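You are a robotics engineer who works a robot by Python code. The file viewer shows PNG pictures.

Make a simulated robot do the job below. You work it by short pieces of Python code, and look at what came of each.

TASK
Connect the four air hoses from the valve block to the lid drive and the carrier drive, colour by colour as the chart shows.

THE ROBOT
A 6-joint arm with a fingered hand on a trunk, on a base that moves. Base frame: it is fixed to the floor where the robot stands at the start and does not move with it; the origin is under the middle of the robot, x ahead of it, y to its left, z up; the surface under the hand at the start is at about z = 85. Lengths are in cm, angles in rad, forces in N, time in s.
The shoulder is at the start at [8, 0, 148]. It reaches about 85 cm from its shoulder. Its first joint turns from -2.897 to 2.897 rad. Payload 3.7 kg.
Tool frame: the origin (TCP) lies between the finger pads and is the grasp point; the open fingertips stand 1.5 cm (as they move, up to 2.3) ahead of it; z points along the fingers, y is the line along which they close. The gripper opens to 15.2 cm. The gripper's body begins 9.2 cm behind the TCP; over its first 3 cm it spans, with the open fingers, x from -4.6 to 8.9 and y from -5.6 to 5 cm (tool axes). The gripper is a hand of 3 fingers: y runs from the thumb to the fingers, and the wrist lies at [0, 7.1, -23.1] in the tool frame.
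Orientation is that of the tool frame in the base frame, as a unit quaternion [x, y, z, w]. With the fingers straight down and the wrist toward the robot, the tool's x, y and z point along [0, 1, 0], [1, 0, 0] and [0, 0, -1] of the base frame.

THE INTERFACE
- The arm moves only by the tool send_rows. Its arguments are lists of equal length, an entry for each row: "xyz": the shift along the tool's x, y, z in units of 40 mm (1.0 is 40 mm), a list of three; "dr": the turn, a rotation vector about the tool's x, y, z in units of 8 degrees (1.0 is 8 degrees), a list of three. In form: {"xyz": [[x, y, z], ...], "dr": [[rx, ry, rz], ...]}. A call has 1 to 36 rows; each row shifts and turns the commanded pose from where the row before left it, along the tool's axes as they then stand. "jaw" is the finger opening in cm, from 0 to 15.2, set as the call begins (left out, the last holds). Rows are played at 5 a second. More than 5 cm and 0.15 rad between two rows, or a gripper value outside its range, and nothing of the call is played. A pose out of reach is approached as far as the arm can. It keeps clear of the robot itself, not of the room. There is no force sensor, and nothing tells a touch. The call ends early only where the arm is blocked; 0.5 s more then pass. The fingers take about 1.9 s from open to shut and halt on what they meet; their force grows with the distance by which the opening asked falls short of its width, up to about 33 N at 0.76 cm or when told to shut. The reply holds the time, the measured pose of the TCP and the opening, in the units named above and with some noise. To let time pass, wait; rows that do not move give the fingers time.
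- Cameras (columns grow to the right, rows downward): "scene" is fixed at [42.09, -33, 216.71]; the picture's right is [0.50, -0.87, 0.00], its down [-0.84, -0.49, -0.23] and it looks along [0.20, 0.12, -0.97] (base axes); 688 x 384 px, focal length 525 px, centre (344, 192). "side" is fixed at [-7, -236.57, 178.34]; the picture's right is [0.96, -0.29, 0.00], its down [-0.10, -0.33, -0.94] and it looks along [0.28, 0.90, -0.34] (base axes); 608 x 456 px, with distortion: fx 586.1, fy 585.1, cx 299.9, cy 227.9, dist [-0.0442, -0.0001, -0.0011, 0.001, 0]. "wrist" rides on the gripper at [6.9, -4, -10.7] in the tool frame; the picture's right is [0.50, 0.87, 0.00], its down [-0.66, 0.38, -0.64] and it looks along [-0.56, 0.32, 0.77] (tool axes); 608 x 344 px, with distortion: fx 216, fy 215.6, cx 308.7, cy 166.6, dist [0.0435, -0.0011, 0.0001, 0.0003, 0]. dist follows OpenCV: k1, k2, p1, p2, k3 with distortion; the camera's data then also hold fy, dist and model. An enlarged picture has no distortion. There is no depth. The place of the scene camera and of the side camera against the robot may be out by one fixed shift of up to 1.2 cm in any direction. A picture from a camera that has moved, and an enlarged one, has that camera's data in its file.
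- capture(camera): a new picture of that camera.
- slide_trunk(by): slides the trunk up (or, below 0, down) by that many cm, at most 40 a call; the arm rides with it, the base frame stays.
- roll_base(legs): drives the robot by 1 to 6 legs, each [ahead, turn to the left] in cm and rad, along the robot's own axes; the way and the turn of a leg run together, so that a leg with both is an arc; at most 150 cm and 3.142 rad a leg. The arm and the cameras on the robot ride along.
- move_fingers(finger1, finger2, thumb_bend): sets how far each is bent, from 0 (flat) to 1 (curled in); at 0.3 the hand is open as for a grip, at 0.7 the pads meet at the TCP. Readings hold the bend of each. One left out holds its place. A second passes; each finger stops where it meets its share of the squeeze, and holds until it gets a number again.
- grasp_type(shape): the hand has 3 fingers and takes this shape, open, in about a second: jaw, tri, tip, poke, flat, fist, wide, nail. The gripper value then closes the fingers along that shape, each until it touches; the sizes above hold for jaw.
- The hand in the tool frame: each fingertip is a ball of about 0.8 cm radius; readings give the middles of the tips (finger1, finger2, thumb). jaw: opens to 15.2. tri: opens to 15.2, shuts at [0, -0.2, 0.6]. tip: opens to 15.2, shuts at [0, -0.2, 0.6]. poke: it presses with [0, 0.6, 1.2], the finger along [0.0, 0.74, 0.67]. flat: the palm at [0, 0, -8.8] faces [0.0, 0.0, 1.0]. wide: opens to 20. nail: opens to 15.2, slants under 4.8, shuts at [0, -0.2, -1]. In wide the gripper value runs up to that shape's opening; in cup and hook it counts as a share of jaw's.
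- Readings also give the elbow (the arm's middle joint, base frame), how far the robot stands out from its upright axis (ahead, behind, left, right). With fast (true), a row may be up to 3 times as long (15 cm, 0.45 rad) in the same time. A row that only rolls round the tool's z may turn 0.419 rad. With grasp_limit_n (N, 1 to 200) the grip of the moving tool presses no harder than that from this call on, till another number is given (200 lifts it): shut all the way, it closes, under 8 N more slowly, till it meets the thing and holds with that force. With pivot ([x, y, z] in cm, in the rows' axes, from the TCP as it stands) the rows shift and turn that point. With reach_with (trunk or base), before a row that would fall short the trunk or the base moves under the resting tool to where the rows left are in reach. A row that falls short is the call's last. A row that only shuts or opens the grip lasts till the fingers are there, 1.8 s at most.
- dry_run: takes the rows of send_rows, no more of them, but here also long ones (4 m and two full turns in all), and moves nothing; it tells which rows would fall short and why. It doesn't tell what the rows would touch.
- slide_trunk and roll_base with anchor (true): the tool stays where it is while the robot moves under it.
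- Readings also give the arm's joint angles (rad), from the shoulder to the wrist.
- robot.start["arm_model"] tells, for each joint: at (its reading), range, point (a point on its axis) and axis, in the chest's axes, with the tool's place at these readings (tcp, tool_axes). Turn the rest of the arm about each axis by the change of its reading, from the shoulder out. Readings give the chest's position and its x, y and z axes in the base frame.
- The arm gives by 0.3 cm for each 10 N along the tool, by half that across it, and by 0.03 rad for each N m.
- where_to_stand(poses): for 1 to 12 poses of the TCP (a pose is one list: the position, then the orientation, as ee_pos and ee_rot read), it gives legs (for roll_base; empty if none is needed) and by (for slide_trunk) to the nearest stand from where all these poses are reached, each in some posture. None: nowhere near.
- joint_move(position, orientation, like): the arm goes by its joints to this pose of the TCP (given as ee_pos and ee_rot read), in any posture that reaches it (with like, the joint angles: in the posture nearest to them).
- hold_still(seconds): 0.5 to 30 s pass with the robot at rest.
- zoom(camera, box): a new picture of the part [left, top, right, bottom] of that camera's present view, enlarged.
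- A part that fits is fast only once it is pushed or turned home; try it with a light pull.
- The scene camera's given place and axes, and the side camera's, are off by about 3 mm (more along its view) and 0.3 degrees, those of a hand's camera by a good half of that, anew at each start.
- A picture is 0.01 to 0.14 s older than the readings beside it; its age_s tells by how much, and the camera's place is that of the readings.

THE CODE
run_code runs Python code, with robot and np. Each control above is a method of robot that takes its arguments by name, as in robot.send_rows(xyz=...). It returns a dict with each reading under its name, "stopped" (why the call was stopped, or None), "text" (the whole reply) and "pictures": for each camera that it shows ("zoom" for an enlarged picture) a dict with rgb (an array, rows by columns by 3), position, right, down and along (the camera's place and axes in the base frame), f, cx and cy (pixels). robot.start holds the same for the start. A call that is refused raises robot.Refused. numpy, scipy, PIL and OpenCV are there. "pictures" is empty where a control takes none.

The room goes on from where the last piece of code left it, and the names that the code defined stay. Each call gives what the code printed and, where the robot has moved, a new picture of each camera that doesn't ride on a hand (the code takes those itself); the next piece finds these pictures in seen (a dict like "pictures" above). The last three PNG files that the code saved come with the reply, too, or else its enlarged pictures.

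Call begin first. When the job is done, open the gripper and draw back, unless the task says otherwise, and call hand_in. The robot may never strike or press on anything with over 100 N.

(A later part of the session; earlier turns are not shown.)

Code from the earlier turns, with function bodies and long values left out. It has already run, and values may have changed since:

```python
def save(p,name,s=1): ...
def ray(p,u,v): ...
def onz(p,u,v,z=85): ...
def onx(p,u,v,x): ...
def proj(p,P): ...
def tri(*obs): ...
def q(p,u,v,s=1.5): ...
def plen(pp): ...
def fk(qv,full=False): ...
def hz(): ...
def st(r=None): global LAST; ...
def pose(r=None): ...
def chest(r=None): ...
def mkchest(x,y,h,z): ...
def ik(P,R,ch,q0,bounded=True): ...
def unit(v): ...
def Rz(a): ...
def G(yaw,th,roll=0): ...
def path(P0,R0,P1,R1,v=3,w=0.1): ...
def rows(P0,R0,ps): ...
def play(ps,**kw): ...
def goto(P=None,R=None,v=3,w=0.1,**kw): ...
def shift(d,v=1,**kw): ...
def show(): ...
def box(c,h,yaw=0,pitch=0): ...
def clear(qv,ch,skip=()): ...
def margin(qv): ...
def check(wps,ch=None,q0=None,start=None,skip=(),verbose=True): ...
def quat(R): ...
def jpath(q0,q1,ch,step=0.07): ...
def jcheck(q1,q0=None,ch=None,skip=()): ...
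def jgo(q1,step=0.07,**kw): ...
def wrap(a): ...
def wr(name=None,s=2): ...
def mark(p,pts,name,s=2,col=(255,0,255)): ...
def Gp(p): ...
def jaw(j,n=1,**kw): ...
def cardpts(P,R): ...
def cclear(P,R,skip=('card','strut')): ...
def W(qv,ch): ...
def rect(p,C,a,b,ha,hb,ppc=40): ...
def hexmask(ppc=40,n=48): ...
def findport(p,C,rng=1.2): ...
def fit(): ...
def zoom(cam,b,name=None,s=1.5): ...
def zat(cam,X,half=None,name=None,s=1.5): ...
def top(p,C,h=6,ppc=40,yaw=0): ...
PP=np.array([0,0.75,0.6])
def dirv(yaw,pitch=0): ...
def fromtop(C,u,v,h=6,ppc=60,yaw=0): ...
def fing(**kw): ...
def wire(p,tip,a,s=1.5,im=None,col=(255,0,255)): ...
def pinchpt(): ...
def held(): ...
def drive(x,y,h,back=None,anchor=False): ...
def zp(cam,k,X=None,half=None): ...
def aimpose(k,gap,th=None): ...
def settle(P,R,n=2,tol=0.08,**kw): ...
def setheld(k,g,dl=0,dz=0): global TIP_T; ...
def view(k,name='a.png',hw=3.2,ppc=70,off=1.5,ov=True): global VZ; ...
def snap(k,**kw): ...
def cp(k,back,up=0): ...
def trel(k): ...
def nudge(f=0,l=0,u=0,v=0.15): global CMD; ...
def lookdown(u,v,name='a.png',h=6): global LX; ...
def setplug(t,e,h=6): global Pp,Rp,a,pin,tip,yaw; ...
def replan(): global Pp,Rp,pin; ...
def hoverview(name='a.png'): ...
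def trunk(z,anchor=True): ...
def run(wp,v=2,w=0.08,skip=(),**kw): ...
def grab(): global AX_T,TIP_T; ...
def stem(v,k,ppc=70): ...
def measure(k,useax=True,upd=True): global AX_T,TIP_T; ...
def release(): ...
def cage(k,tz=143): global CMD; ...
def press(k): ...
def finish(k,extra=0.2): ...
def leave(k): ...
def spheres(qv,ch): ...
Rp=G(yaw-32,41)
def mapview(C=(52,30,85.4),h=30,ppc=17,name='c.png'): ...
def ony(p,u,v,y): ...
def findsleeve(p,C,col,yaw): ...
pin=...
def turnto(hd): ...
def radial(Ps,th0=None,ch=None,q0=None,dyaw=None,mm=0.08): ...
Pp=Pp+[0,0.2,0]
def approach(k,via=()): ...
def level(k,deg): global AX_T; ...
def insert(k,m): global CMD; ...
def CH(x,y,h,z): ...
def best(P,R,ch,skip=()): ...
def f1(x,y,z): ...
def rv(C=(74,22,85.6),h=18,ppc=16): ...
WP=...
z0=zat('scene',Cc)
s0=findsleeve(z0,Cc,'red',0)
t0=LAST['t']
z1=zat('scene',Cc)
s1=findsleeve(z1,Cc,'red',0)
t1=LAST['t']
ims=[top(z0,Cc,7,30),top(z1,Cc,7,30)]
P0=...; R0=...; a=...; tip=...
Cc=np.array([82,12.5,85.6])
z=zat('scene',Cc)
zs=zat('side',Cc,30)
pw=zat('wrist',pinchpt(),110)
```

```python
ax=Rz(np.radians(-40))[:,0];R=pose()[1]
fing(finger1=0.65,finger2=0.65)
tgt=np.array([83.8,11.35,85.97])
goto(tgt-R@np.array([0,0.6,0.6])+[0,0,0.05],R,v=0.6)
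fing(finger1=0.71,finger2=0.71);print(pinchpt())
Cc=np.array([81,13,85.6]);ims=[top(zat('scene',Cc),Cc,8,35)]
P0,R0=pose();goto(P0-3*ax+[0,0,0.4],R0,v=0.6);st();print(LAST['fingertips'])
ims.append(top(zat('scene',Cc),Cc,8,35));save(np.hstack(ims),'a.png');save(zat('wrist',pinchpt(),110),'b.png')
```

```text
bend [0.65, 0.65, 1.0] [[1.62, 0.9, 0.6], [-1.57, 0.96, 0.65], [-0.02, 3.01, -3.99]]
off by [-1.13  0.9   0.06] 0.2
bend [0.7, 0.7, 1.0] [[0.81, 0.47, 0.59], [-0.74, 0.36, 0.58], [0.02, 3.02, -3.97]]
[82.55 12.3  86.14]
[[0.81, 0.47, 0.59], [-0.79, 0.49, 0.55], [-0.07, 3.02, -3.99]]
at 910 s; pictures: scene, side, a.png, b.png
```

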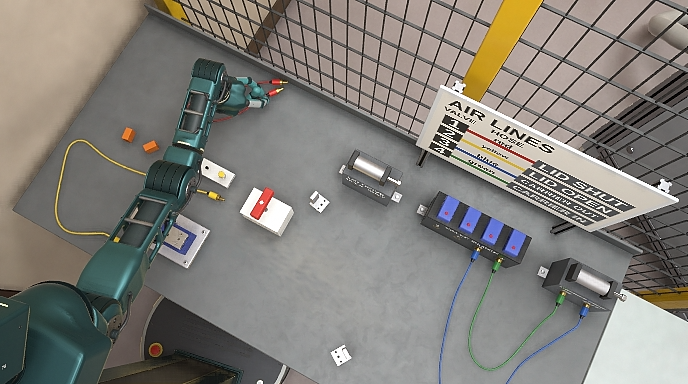

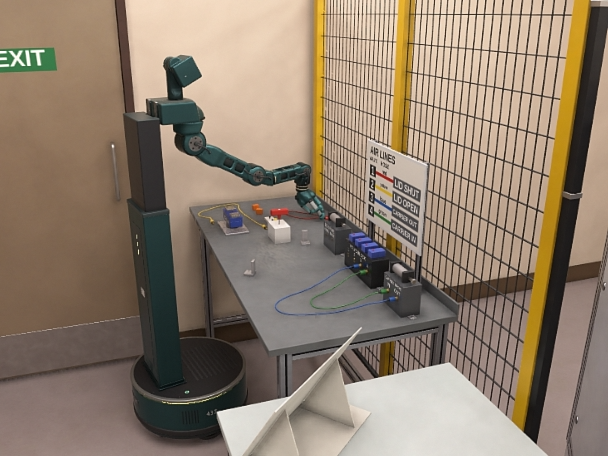

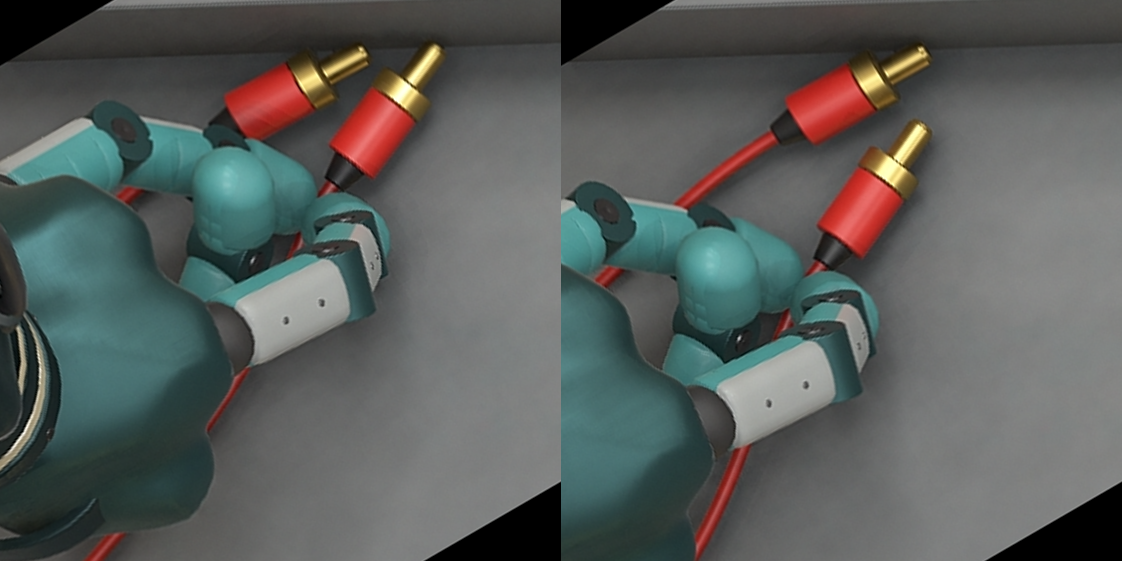

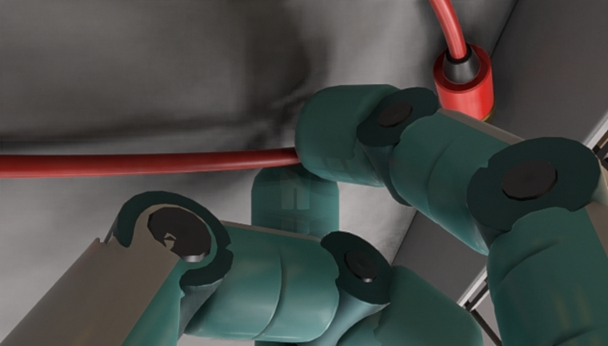

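```python
fing(finger1=0.73,finger2=0.73)
P0,R0=pose();R=G(-25,38)
wp=[(P0-2*ax+[0,0,1.5],R0),(np.array([75,12,90.0]),R),(np.array([73.5,6,89.5]),R),(np.array([72,6.7,85.95]),R)]
if run(wp,v=1.0,skip=('table',)):
    show();print(pinchpt());Cc=np.array([75,5,85.75]);z=zat('scene',Cc);save(top(z,Cc,6,60),'a.png');LX=Cc
```

```text
bend [0.7, 0.7, 1.0] [[0.72, 0.5, 0.51], [-0.79, 0.49, 0.55], [0.06, 2.97, -4.0]]
[77.94 15.8  88.13] err 0.0 clear (7.8, 'lip', 23) margin 0.23 q [-0.09  0.85  0.    0.9   0.02 -1.78  0.85]
[75. 12. 90.] err 0.09 clear (5.8, 'fix', 6) margin 0.0 q [-0.03  0.7   0.    1.28  0.02 -2.01  0.71]
[73.5  6.  89.5] err 1.3 clear (3.2, 'fix', 6) margin 0.0 q [ 0.08  0.59  0.    1.42  0.01 -2.01  0.6 ]
[72.    6.7  85.95] err 0.59 clear (2.0, 'fix', 6) margin 0.0 q [ 0.07  0.54  0.    1.43  0.02 -2.    0.61]
NOT RUN
at 912 s; pictures: scene, side
```

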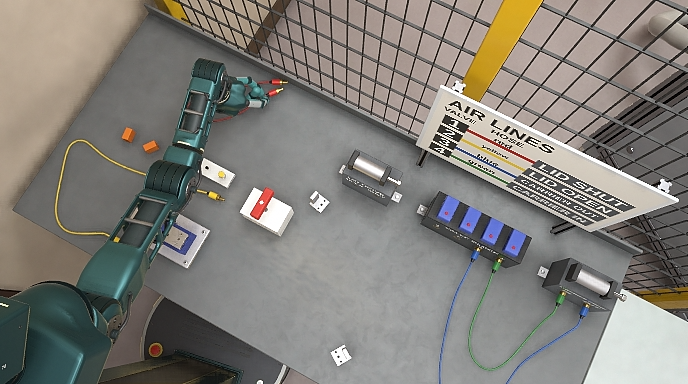

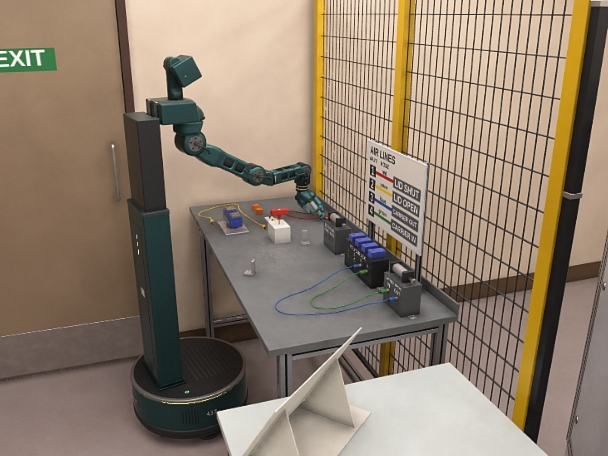

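```python
P0,R0=pose();R=G(-25,38)
goto(P0-2*ax+[0,0,1.0],R0,v=0.8)
trunk(133,anchor=False);st()
wp=[(np.array([75,6,90.0]),R),(np.array([73.3,6.7,85.98]),R)]
if run(wp,v=1.0,skip=('table',)):
    show();print(pinchpt());Cc=np.array([76,5,85.75]);z=zat('scene',Cc);save(top(z,Cc,6,60),'a.png');LX=Cc
```

```text
trunk None 132.93
[75.  6. 90.] err 0.0 clear (7.7, 'key2', 9) margin 0.07 q [ 0.1   0.62  0.    1.28  0.02 -1.93  0.58]
[73.3   6.7  85.98] err 0.0 clear (5.1, 'scr', 21) margin 0.12 q [ 0.08  0.55  0.    1.26  0.02 -1.84  0.6 ]
off by [0.01 0.13 0.29] 0.5
t 919.3 tcp [73.31, 6.82, 86.25] q [0.07, 0.552, 0.0, 1.264, 0.014, -1.836, 0.6] base [11.55, 1.07, 0.234] chest z 132.98 tips [[0.78, 0.35, 0.56], [-0.82, 0.39, 0.52], [-0.06, 2.93, -4.2]]
[73.87  6.54 86.06]
at 919 s; pictures: scene, side, a.png
```

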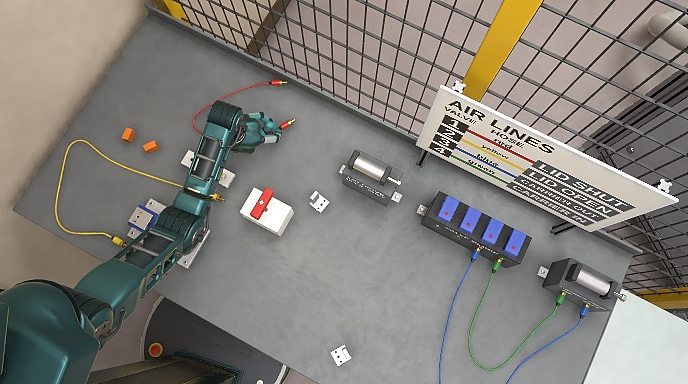

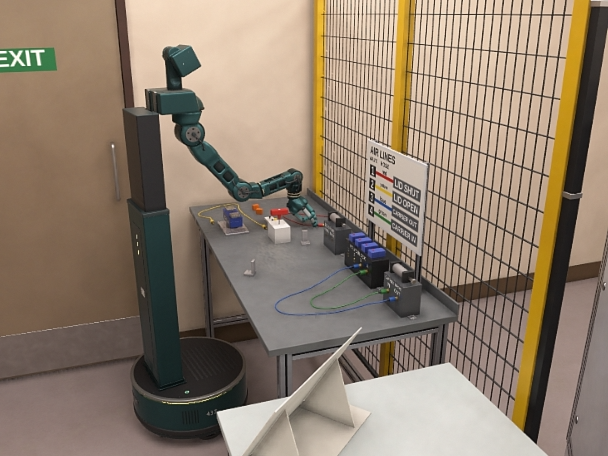

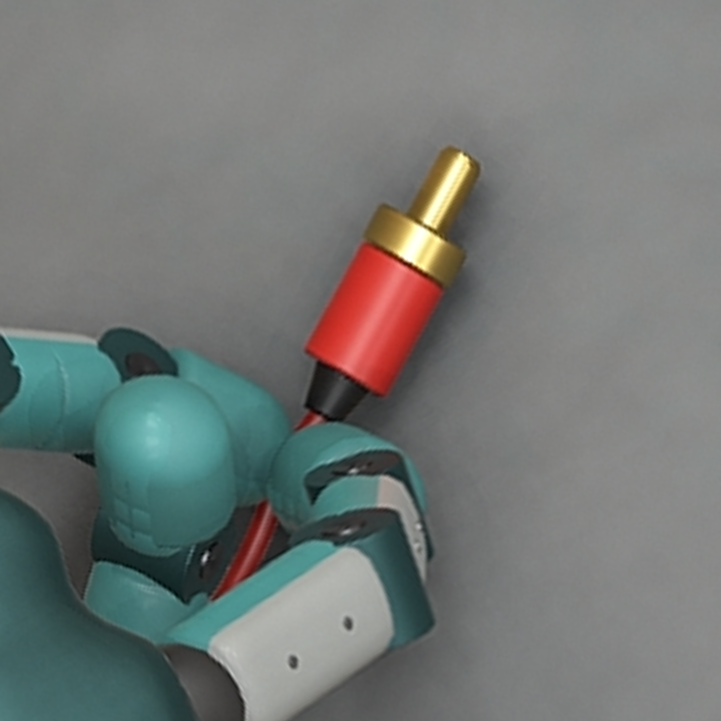

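```python
setplug((463,152),(322,413));tip[2]=85.95;replan()
P0,R0=pose();goto(P0+[0,0,0.15],R0)
st(robot.move_fingers(finger1=0.6,finger2=0.6))
goto(Pp+[0,0,0.1],Rp,v=1.0)
ims=[top(zat('scene',LX),LX,6,40)]
fing(finger1=0.7,finger2=0.7);print('pinch',pinchpt(),'want',pin)
P0,R0=pose();TIP_T=R0.T@(tip-P0);AX_T=R0.T@a;TIP_T[0]=(LAST['fingertips'][0][0]+LAST['fingertips'][1][0])/2
ims.append(top(zat('scene',LX),LX,6,40))
play(path(P0,R0,P0+[0,0,2.5],R0,0.6));st();print(LAST['fingertips'][:2])
save(np.hstack(ims),'a.png');save(zat('wrist',pinchpt(),110),'b.png')
```

```text
tip [79.47  3.28 85.75] yaw -28.4 len 4.94
bend [0.66, 0.65, 1.0] [[1.1, 0.74, 1.01], [-1.22, 0.67, 0.99], [-0.03, 2.88, -3.95]]
pinch [76.68  4.77 85.97] want [76.56  4.85 85.95]
[[0.99, 0.58, 1.02], [-1.04, 0.66, 0.85]]
at 927 s; pictures: scene, side, a.png, b.png
```

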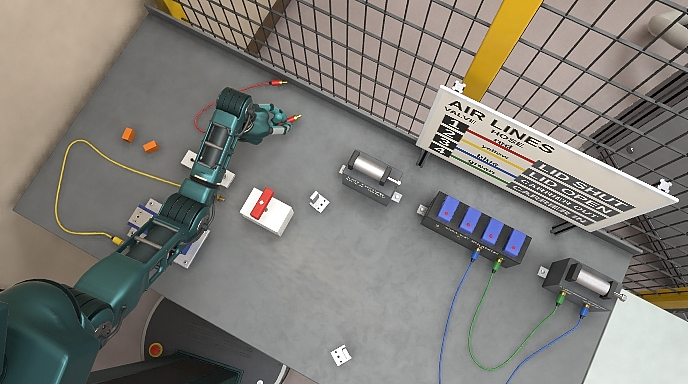

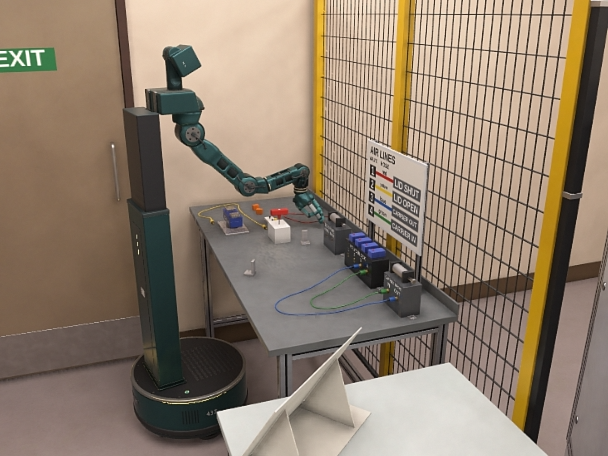

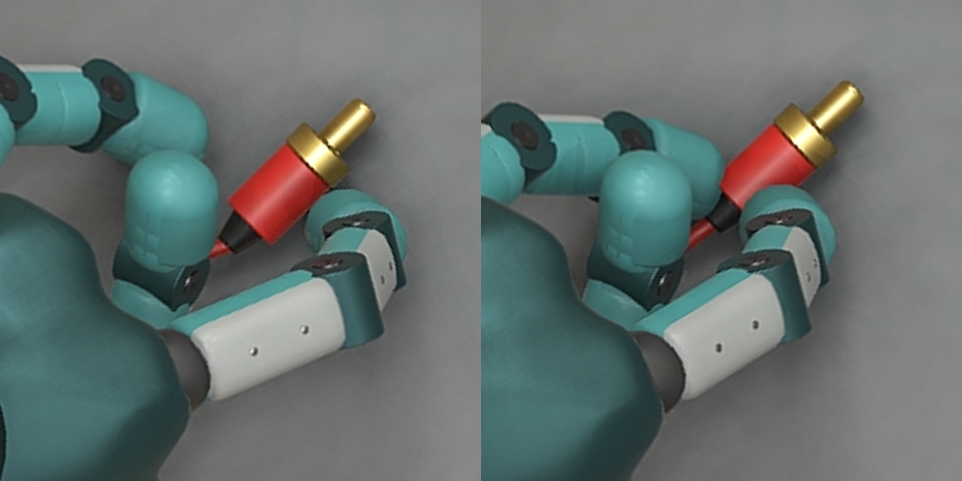

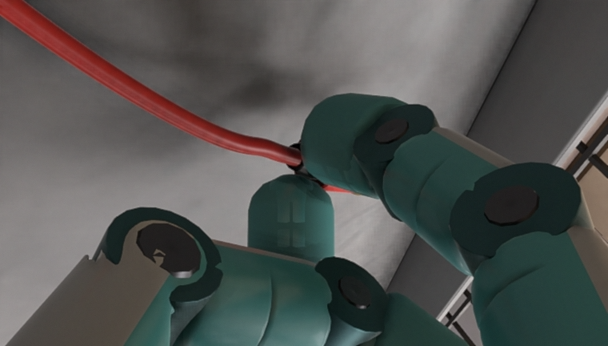

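```python
P0,R0=pose();goto(np.r_[P0[:2],Pp[2]+0.15],R0,v=0.7)
st(robot.move_fingers(finger1=0.6,finger2=0.6))
z=zat('scene',LX);s=findsleeve(z,LX+[1.5,-1,0],'red',0);print(s);ims=[top(z,LX,6,40)]
if s is not None and np.linalg.norm(s-pin)<2.5:
    yaw=-32;a=Rz(np.radians(yaw))[:,0];tip=s+3.3*a;tip[2]=85.95;replan()
    goto(Pp+[0,0,0.1],Rp,v=0.8)
    ims.append(top(zat('scene',LX),LX,6,40))
    fing(finger1=0.7,finger2=0.7);print('pinch',pinchpt(),'want',pin)
    P0,R0=pose();TIP_T=R0.T@(tip-P0);AX_T=R0.T@a;TIP_T[0]=(LAST['fingertips'][0][0]+LAST['fingertips'][1][0])/2
    ims.append(top(zat('scene',LX),LX,6,40))
    play(path(P0,R0,P0+[0,0,2.5],R0,0.6));st();print(LAST['fingertips'][:2])
save(np.hstack(ims),'a.png');save(zat('wrist',pinchpt(),110),'b.png')
```

```text
off by [-0.12 -0.01  0.48] 0.3
[78.21  3.89 85.75]
bend [0.66, 0.64, 1.0] [[1.19, 0.69, 1.07], [-1.41, 0.84, 1.08], [0.02, 2.89, -3.98]]
pinch [78.43  3.74 86.05] want [78.21  3.89 85.95]
[[1.07, 0.74, 0.85], [-1.41, 0.84, 1.08]]
at 934 s; pictures: scene, side, a.png, b.png
```

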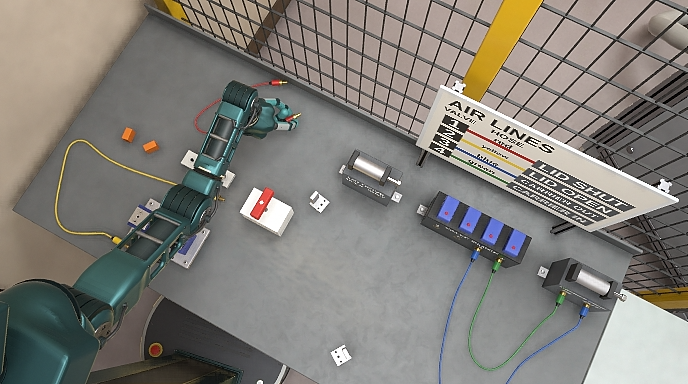

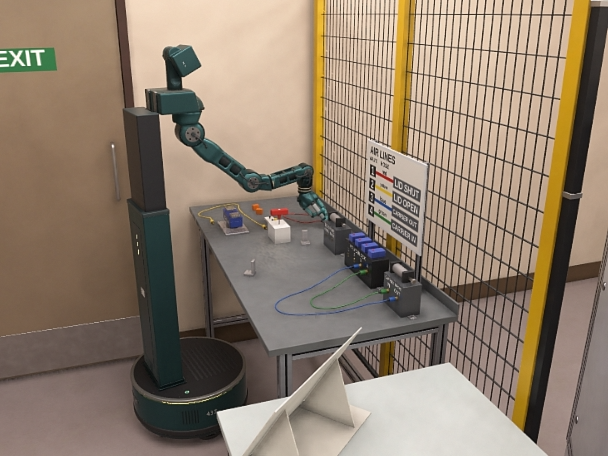

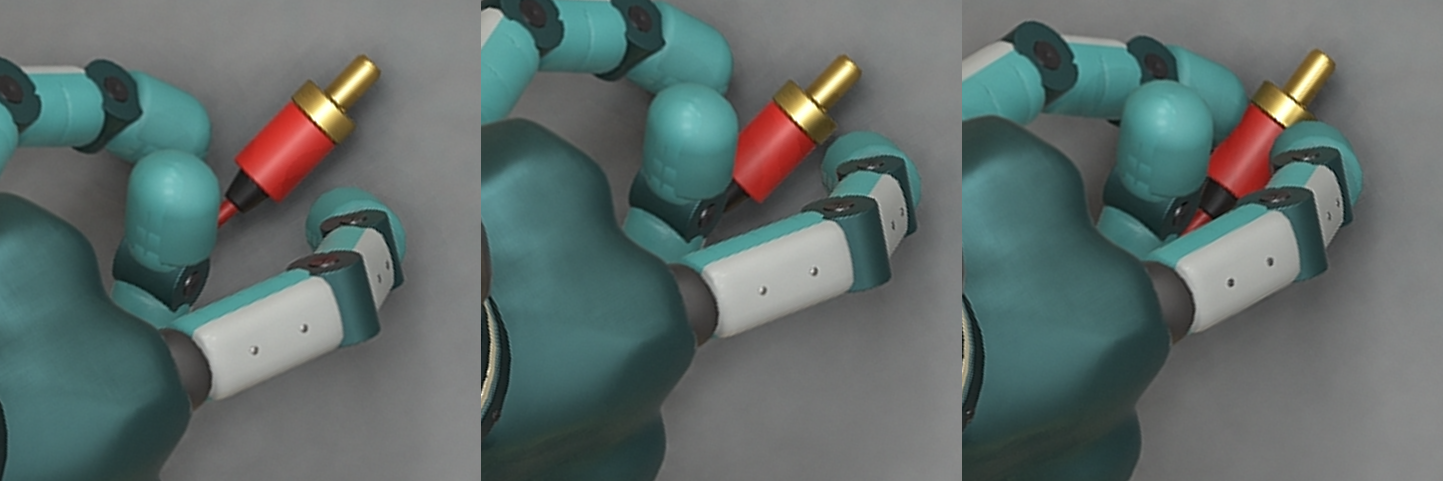

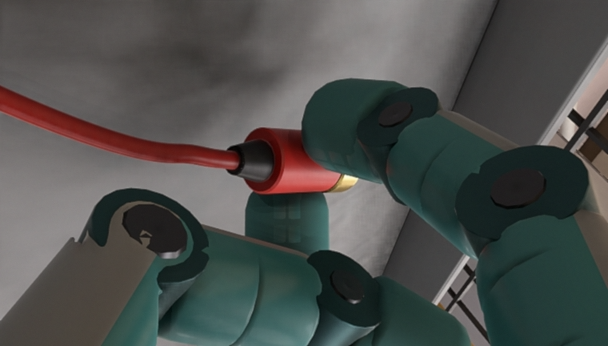

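```python
trunk(148,anchor=False);st()
if run(WP[:4],v=2.5,w=.07):
    print(LAST['fingertips'][:2]);p1=robot.capture(camera='side')['pictures']['side']
    if abs(LAST['fingertips'][0][0]-LAST['fingertips'][1][0])>2.0:
        run(WP[4:6],v=2,w=.05);show()
save(p1['rgb'][20:320,150:480],'a.png',2.5);wr('b.png',1.5)
```

```text
trunk None 147.84
[ 76.   9. 118.] err 0.0 clear (15.3, 'fence', 26) margin 0.11 q [ 0.13  0.44  0.    1.89 -0.   -1.87  0.  ]
[ 75.   8. 135.] err 0.0 clear (17.0, 'fence', 24) margin 0.13 q [ 0.14  0.5   0.    2.23 -0.   -1.85  0.  ]
[ 74.   6. 150.] err 0.0 clear (18.2, 'key2', 6) margin 0.1 q [ 0.17  0.73  0.    2.33 -0.   -1.9   0.  ]
[ 74.   3. 163.] err 0.0 clear (19.6, 'fence', 24) margin 0.1 q [ 0.23  0.99  0.    2.25 -0.   -1.88 -0.  ]
[[0.47, 0.37, 0.62], [-0.73, 0.42, 0.82]]
at 946 s; pictures: scene, side, a.png, b.png
```

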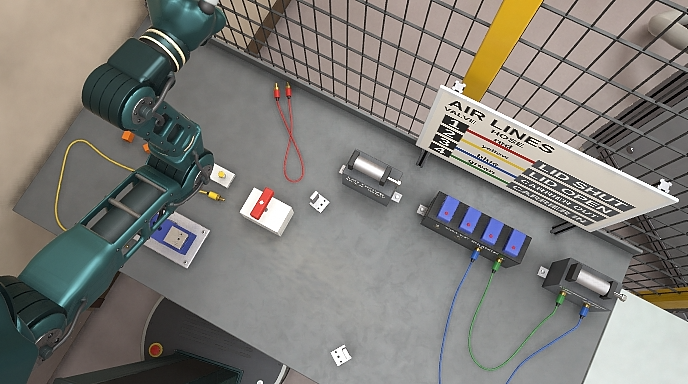

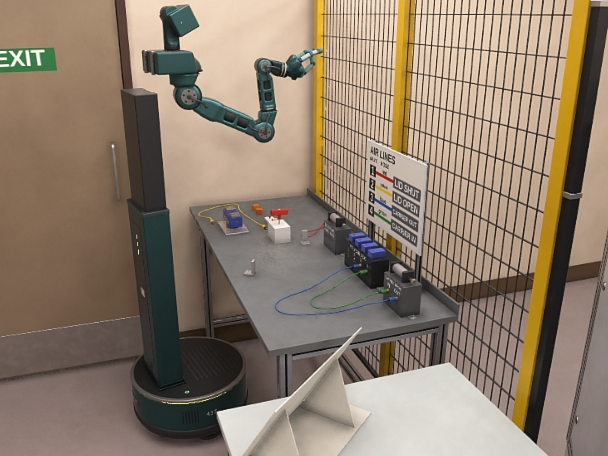

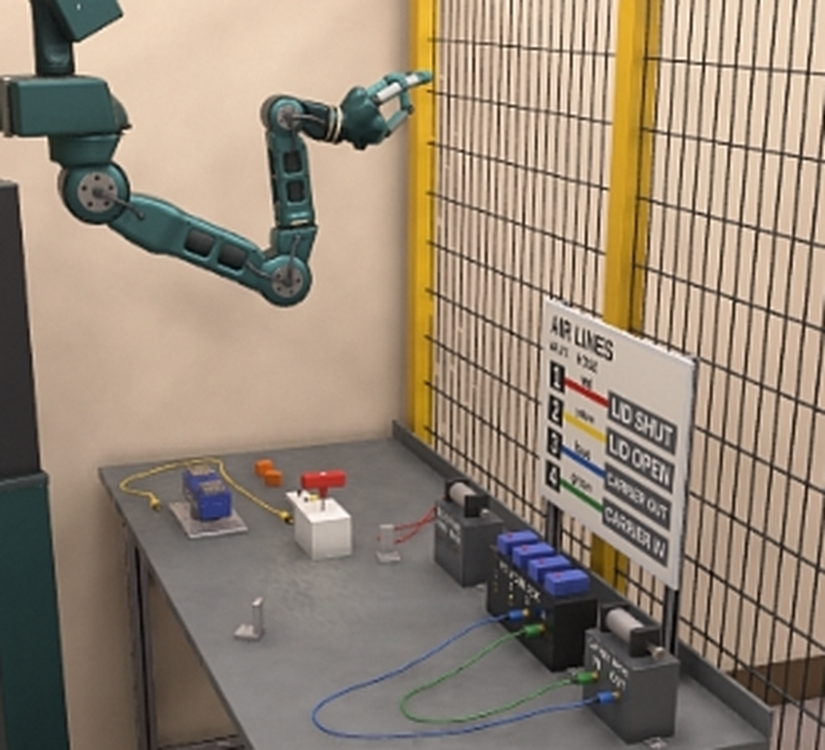

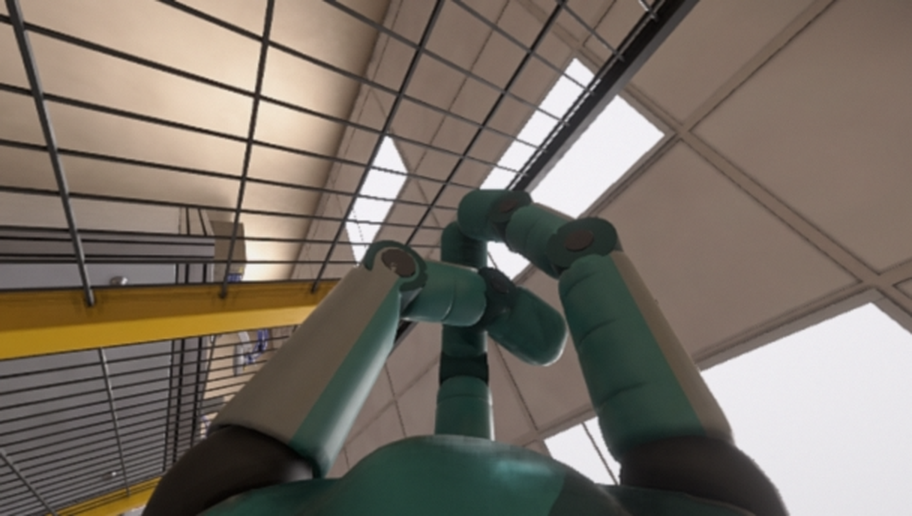

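```python
wp=radial([(62,-25,135)])
run(wp,v=3.5,w=.1)
ims=[rv((72,3,85.6),20,18)];st(robot.hold_still(seconds=1.5));ims.append(rv((72,3,85.6),20,18));save(np.hstack(ims),'a.png');show()
```

```text
[ 62. -25. 135.] -33 94 [ 0.81  0.36  0.    2.42 -0.   -1.84  0.  ]
[ 62. -25. 135.] err 0.0 clear (18.2, 'key2', 6) margin 0.0 q [ 0.81  0.36  0.    2.42 -0.   -1.84  0.  ]
off by [-0.38  0.19 -0.1 ] 0.1
t 950.8 tcp [61.67, -24.83, 134.9] q [0.815, 0.356, 0.0, 2.438, 0.005, -1.852, -0.002] base [11.55, 1.07, 0.234] chest z 147.85 tips [[0.47, 0.37, 0.62], [-0.73, 0.42, 0.82], [0.0, 2.88, -4.14]]
at 951 s; pictures: scene, side, a.png
```

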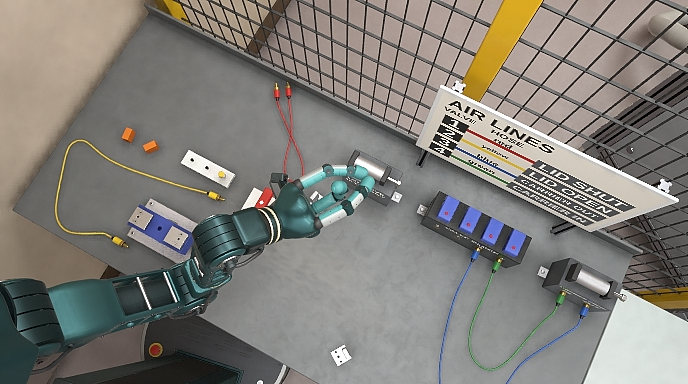

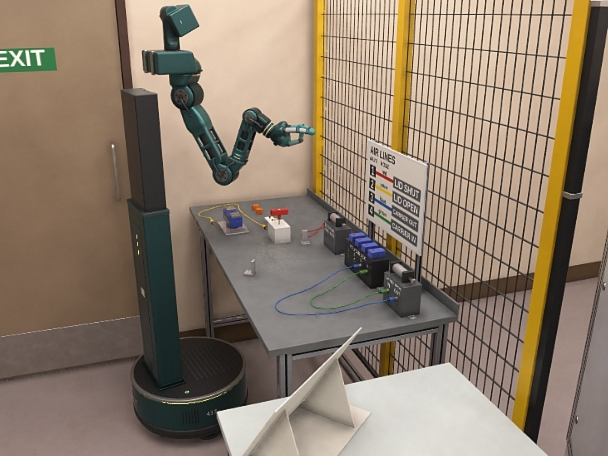

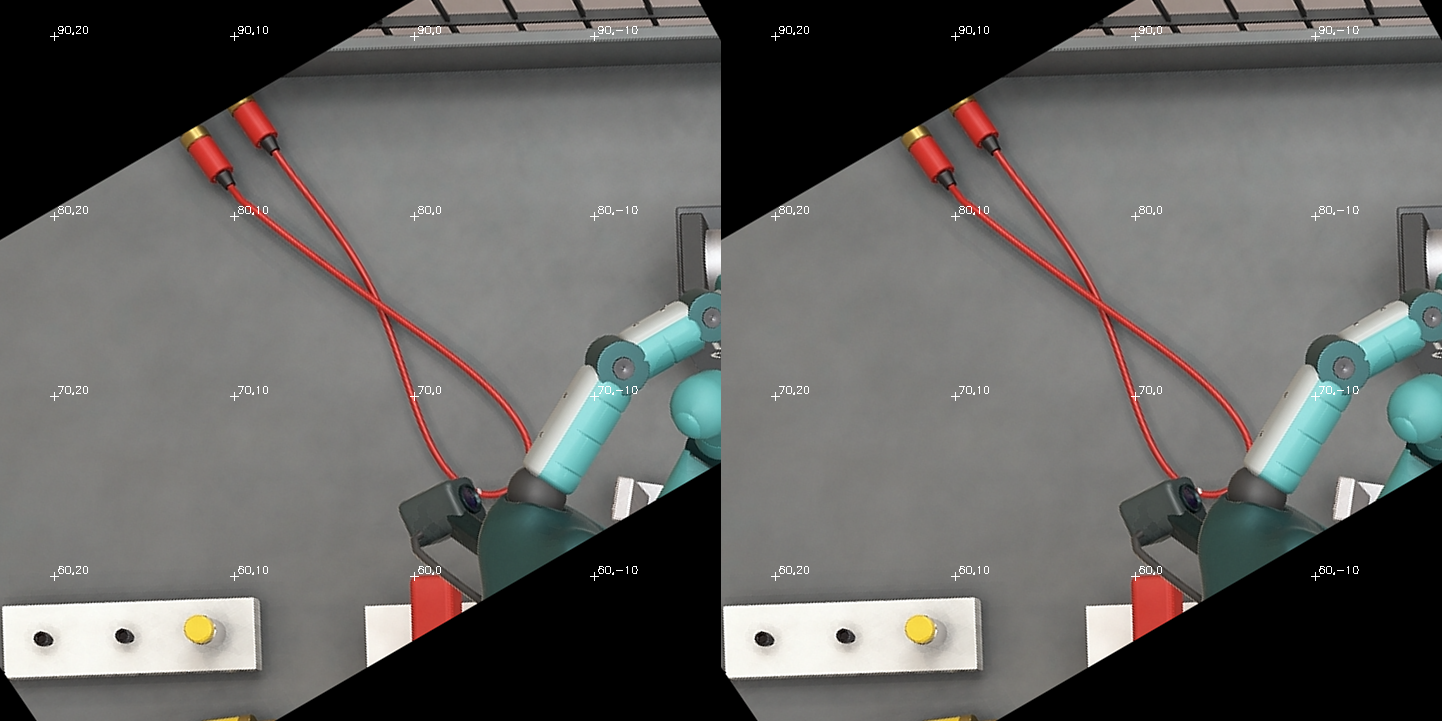

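```python
fing(finger1=0.62,finger2=0.62)
R=G(38,38)
ok=run([((70,0,118),G(0,66)),((75,5,106),G(20,44))],v=3)
if ok:
    trunk(133,anchor=False);st()
    run([(np.array([80.3,8.8,88.2])-R@PP,R)],v=1.5,skip=('table',));show()
    LX=np.array([82,10,85.7]);pw=wr();z=zat('scene',LX)
    save(np.hstack([top(pw,LX,6,60),top(z,LX,6,60)]),'a.png')
```

```text
bend [0.62, 0.62, 1.0] [[1.98, 1.22, 0.77], [-2.03, 1.12, 0.63], [0.0, 2.87, -3.98]]
[ 70.   0. 118.] err 0.0 clear (16.4, 'key2', 31) margin 0.02 q [ 0.32  0.3   0.    2.14  0.04 -1.98 -0.06]
[ 75.   5. 106.] err 0.0 clear (11.7, 'key2', 31) margin 0.02 q [ 0.27  0.53  0.    1.45  0.03 -1.92 -0.37]
trunk None 133.26
[79.54  8.21 88.21] err 0.0 clear (4.6, 'key2', 9) margin 0.15 q [ 0.23  0.82  0.    0.82 -0.02 -1.67 -0.66]
t 962.6 tcp [79.59, 8.21, 88.35] q [0.234, 0.829, 0.0, 0.803, -0.019, -1.662, -0.667] base [11.55, 1.07, 0.234] chest z 133.25 tips [[1.98, 1.22, 0.77], [-2.03, 1.12, 0.63], [0.02, 2.93, -3.95]]
at 963 s; pictures: scene, side, a.png
```

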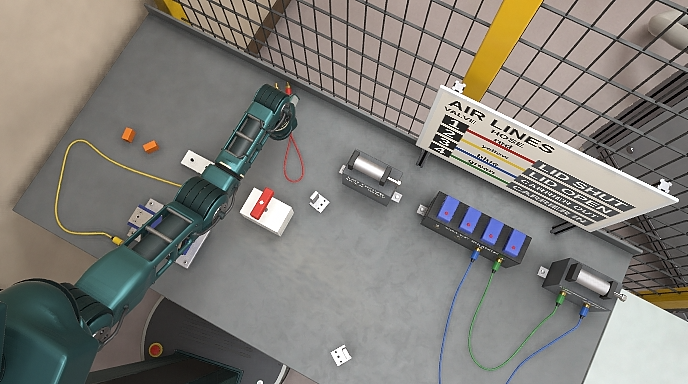

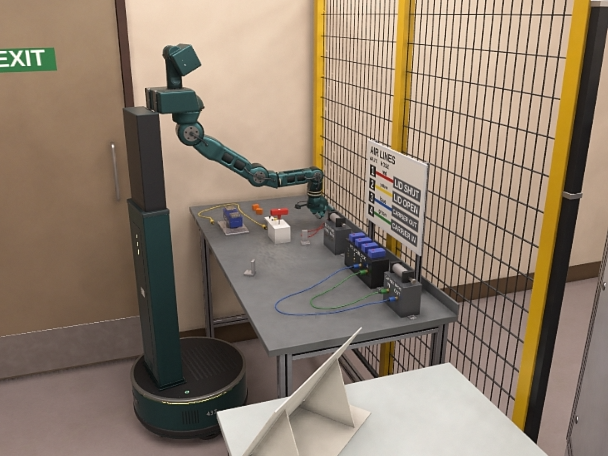

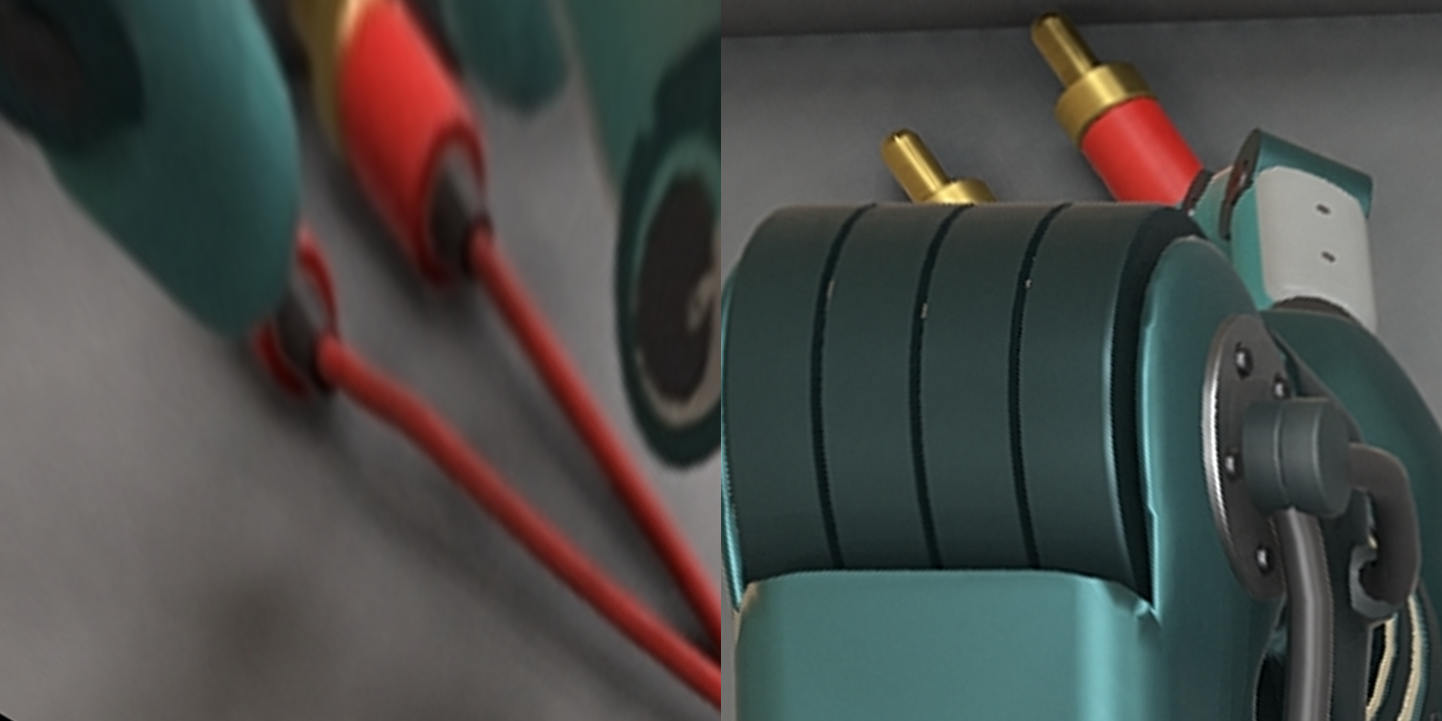

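```python
R=G(42,38)
goto(np.array([80.55,9.25,85.95])-R@PP+[0,0,0.1],R,v=0.7)
fing(finger1=0.71,finger2=0.71);print(pinchpt())
P0,R0=pose();goto(P0+[-1,0,2.2],R0,v=0.6);st();print(LAST['fingertips'][:2]);save(zat('wrist',pinchpt(),110),'b.png')
c,C=chest()
for z in (133,138,143,148):
  for X in [(72,14),(68,14),(75,14)]:
    print(z,X,best(np.array([*X,85.95]),G(20+165,0),(np.r_[c[:2],z],C),skip=('table',)),best(np.array([X[0],X[1]-3,85.95]),G(90,38),(np.r_[c[:2],z],C),skip=('table',)))
```

```text
bend [0.71, 0.7, 1.0] [[0.62, 0.41, 0.51], [-0.72, 0.53, 0.49], [-0.04, 2.91, -4.04]]
[80.5   9.01 86.18]
[[0.7, 0.4, 0.56], [-0.86, 0.56, 0.57]]
133 (72, 14) (0.01, (6.1, 'fix', 6), array([ 0.01,  0.55,  0.  ,  1.28, -0.1 , -1.14, -2.99])) (0.41, (4.2, 'key', 22), array([ 0.24,  0.79,  0.  ,  0.81, -0.03, -1.59, -1.58]))
133 (68, 14) (0.02, (3.8, 'fix', 6), array([-0.01,  0.43,  0.  ,  1.49, -0.11, -1.23, -2.98])) (0.25, (0.4, 'key', 22), array([ 0.24,  0.61,  0.  ,  1.14, -0.04, -1.76, -1.59]))
133 (75, 14) (0.0, (8.4, 'lip', 30), array([ 0.02,  0.65,  0.  ,  1.09, -0.09, -1.05, -3.  ])) None
138 (72, 14) (0.03, (9.7, 'scr', 25), array([ 0.01,  0.54,  0.  ,  1.1 , -0.11, -0.95, -2.97])) (0.35, (4.2, 'key', 22), array([ 0.24,  0.89,  0.  ,  0.39, -0.04, -1.28, -1.57]))
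138 (68, 14) (0.04, (5.8, 'scr', 25), array([-0.01,  0.41,  0.  ,  1.33, -0.12, -1.05, -2.96])) (0.45, (0.4, 'key', 22), array([ 0.24,  0.62,  0.  ,  0.94, -0.03, -1.56, -1.58]))
138 (75, 14) (0.03, (8.4, 'lip', 30), array([ 0.02,  0.67,  0.  ,  0.87, -0.11, -0.85, -2.97])) None
143 (72, 14) (0.07, (9.7, 'scr', 25), array([ 0.01,  0.58,  0.  ,  0.84, -0.13, -0.73, -2.94])) None
143 (68, 14) (0.07, (5.8, 'scr', 25), array([-0.01,  0.42,  0.  ,  1.12, -0.14, -0.86, -2.93])) (0.55, (0.4, 'key', 22), array([ 0.24,  0.7 ,  0.  ,  0.58, -0.04, -1.28, -1.57]))
143 (75, 14) (0.09, (8.4, 'lip', 30), array([ 0.02,  0.78,  0.  ,  0.44, -0.16, -0.53, -2.91])) None
148 (72, 14) None None
148 (68, 14) (0.13, (5.8, 'scr', 25), array([-0.01,  0.48,  0.  ,  0.82, -0.18, -0.62, -2.88])) None
148 (75, 14) None None
at 967 s; pictures: scene, side, b.png
```

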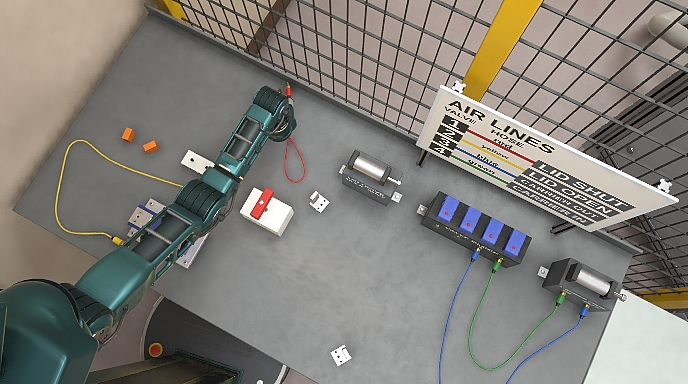

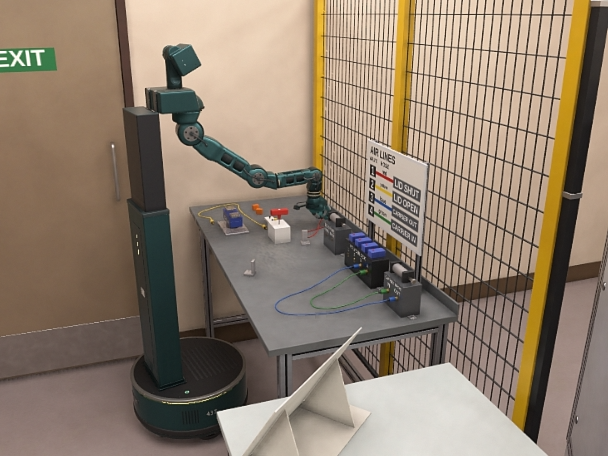

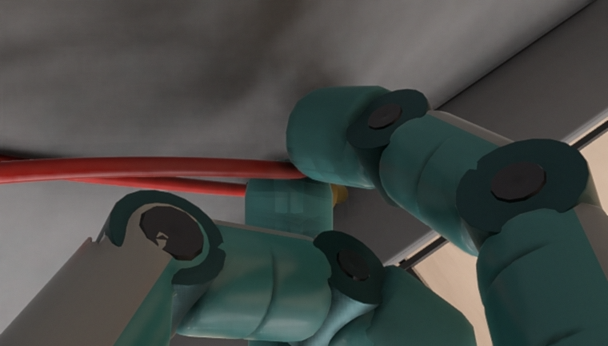

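```python
P0,R0=pose();goto(P0+[-2,0,1],R0,v=1);trunk(141,anchor=False);st()
def pz(h=45): return zat('wrist',pinchpt(),h)['rgb']
ims=[pz()];print(LAST['fingertips'][:2])
for i in range(2):
    st(robot.hold_still(seconds=10));ims.append(pz());print(LAST['fingertips'][:2])
save(np.vstack(ims),'a.png');zat('side',pinchpt(),40,'b.png');show()
```

```text
trunk None 140.83
[[0.7, 0.4, 0.56], [-0.86, 0.56, 0.57]]
[[0.7, 0.4, 0.56], [-0.86, 0.56, 0.57]]
[[0.7, 0.4, 0.56], [-0.86, 0.56, 0.57]]
t 991.5 tcp [76.91, 8.62, 96.91] q [0.234, 0.717, 0.0, 1.059, -0.026, -1.801, -0.738] base [11.55, 1.07, 0.234] chest z 140.82 tips [[0.7, 0.4, 0.56], [-0.86, 0.56, 0.57], [-0.04, 2.93, -3.99]]
at 991 s; pictures: scene, side, a.png, b.png
```

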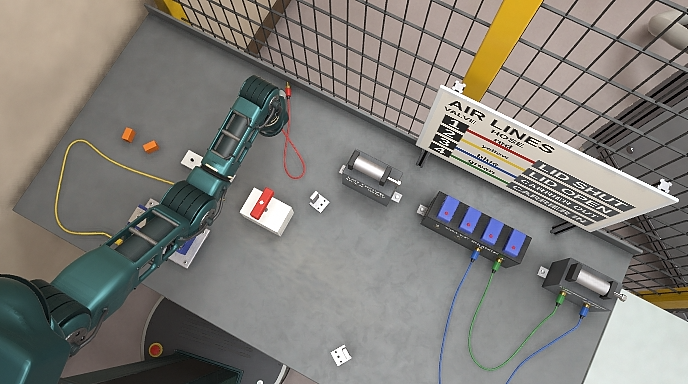

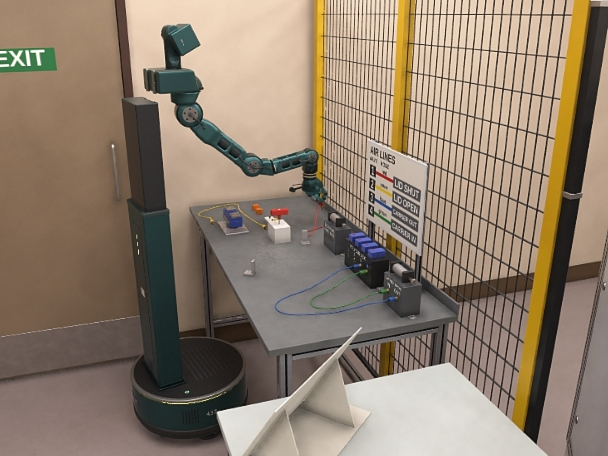

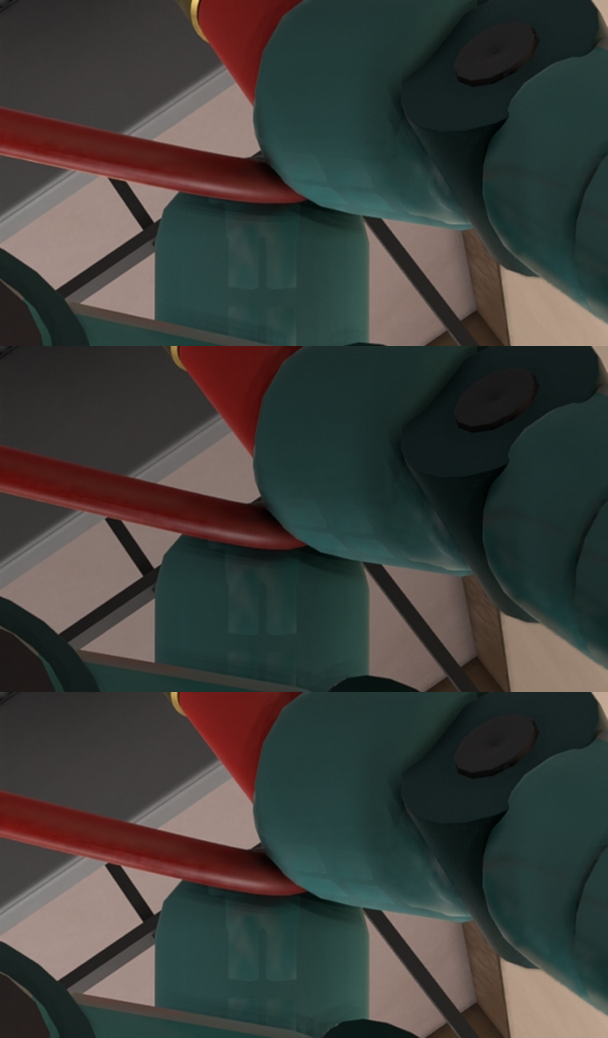

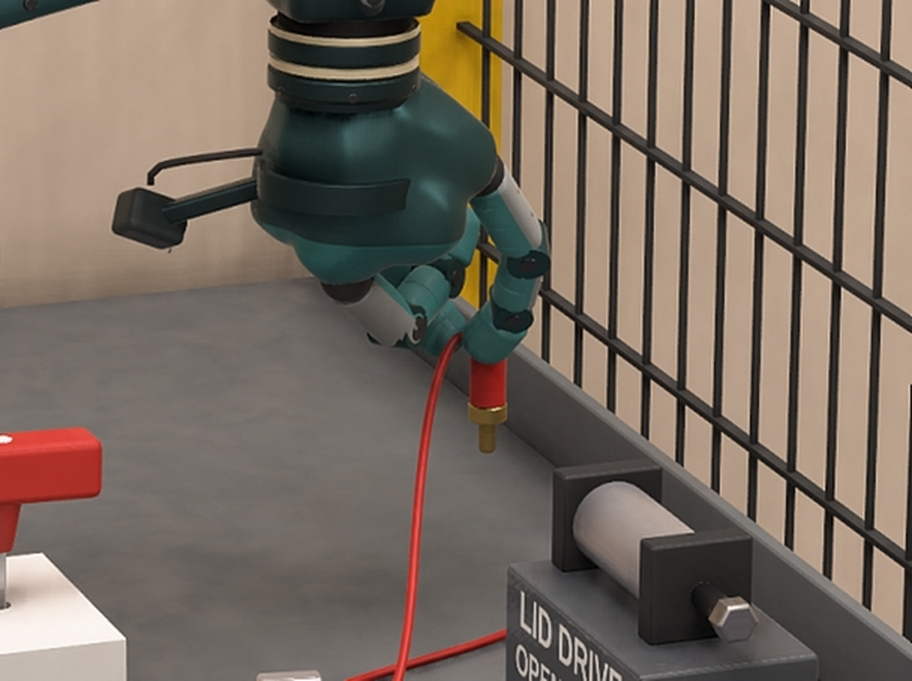

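```python
trunk(148,anchor=False);st()
WP=radial([(75,6,118),(75,6,135),(75,6,150),(74,3,163),(70,-15,164),(63,-26,163)])
def gap(): return round(LAST['fingertips'][0][0]-LAST['fingertips'][1][0],2)
def carry(wp,lo=1.4,v=2.5,w=.07):
    ok,_=check(wp,verbose=False)
    if not ok: check(wp);print('NOT RUN');return False
    for P,R in wp:
        r=goto(P,R,v=v,w=w);print(np.round(P),gap(),end='; ')
        if r['stopped'] or gap()<lo: print('HALT');return False
    return True
if carry(WP[:4]):
    p1=robot.capture(camera='side')['pictures']['side'];save(p1['rgb'][20:320,150:480],'a.png',2.5)
show()
```

```text
trunk None 147.89
[ 75.   6. 118.] 3 66 [ 0.18  0.41  0.    1.94 -0.   -1.89  0.  ]
[ 75.   6. 135.] 3 90 [ 0.18  0.5   0.    2.23 -0.   -1.85  0.  ]
[ 75.   6. 150.] 3 106 [ 0.18  0.73  0.    2.29 -0.   -1.87 -0.  ]
[ 74.   3. 163.] 0 118 [ 0.23  0.99  0.    2.25 -0.   -1.88 -0.  ]
[ 70. -15. 164.] -19 122 [ 0.57  0.97  0.    2.28 -0.   -1.82 -0.  ]
[ 63. -26. 163.] -33 122 [ 0.81  0.93  0.    2.35 -0.   -1.85 -0.  ]
[ 75.   6. 118.] 1.56; [ 75.   6. 135.] 1.56; [ 75.   6. 150.] 1.56; [ 74.   3. 163.] 1.56; t 1003.3 tcp [73.94, 3.13, 163.01] q [0.23, 0.99, 0.0, 2.253, 0.002, -1.88, 0.0] base [11.55, 1.07, 0.234] chest z 147.88 tips [[0.7, 0.4, 0.56], [-0.86, 0.56, 0.57], [-0.01, 2.86, -3.96]]
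at 1004 s; pictures: scene, side, a.png
```

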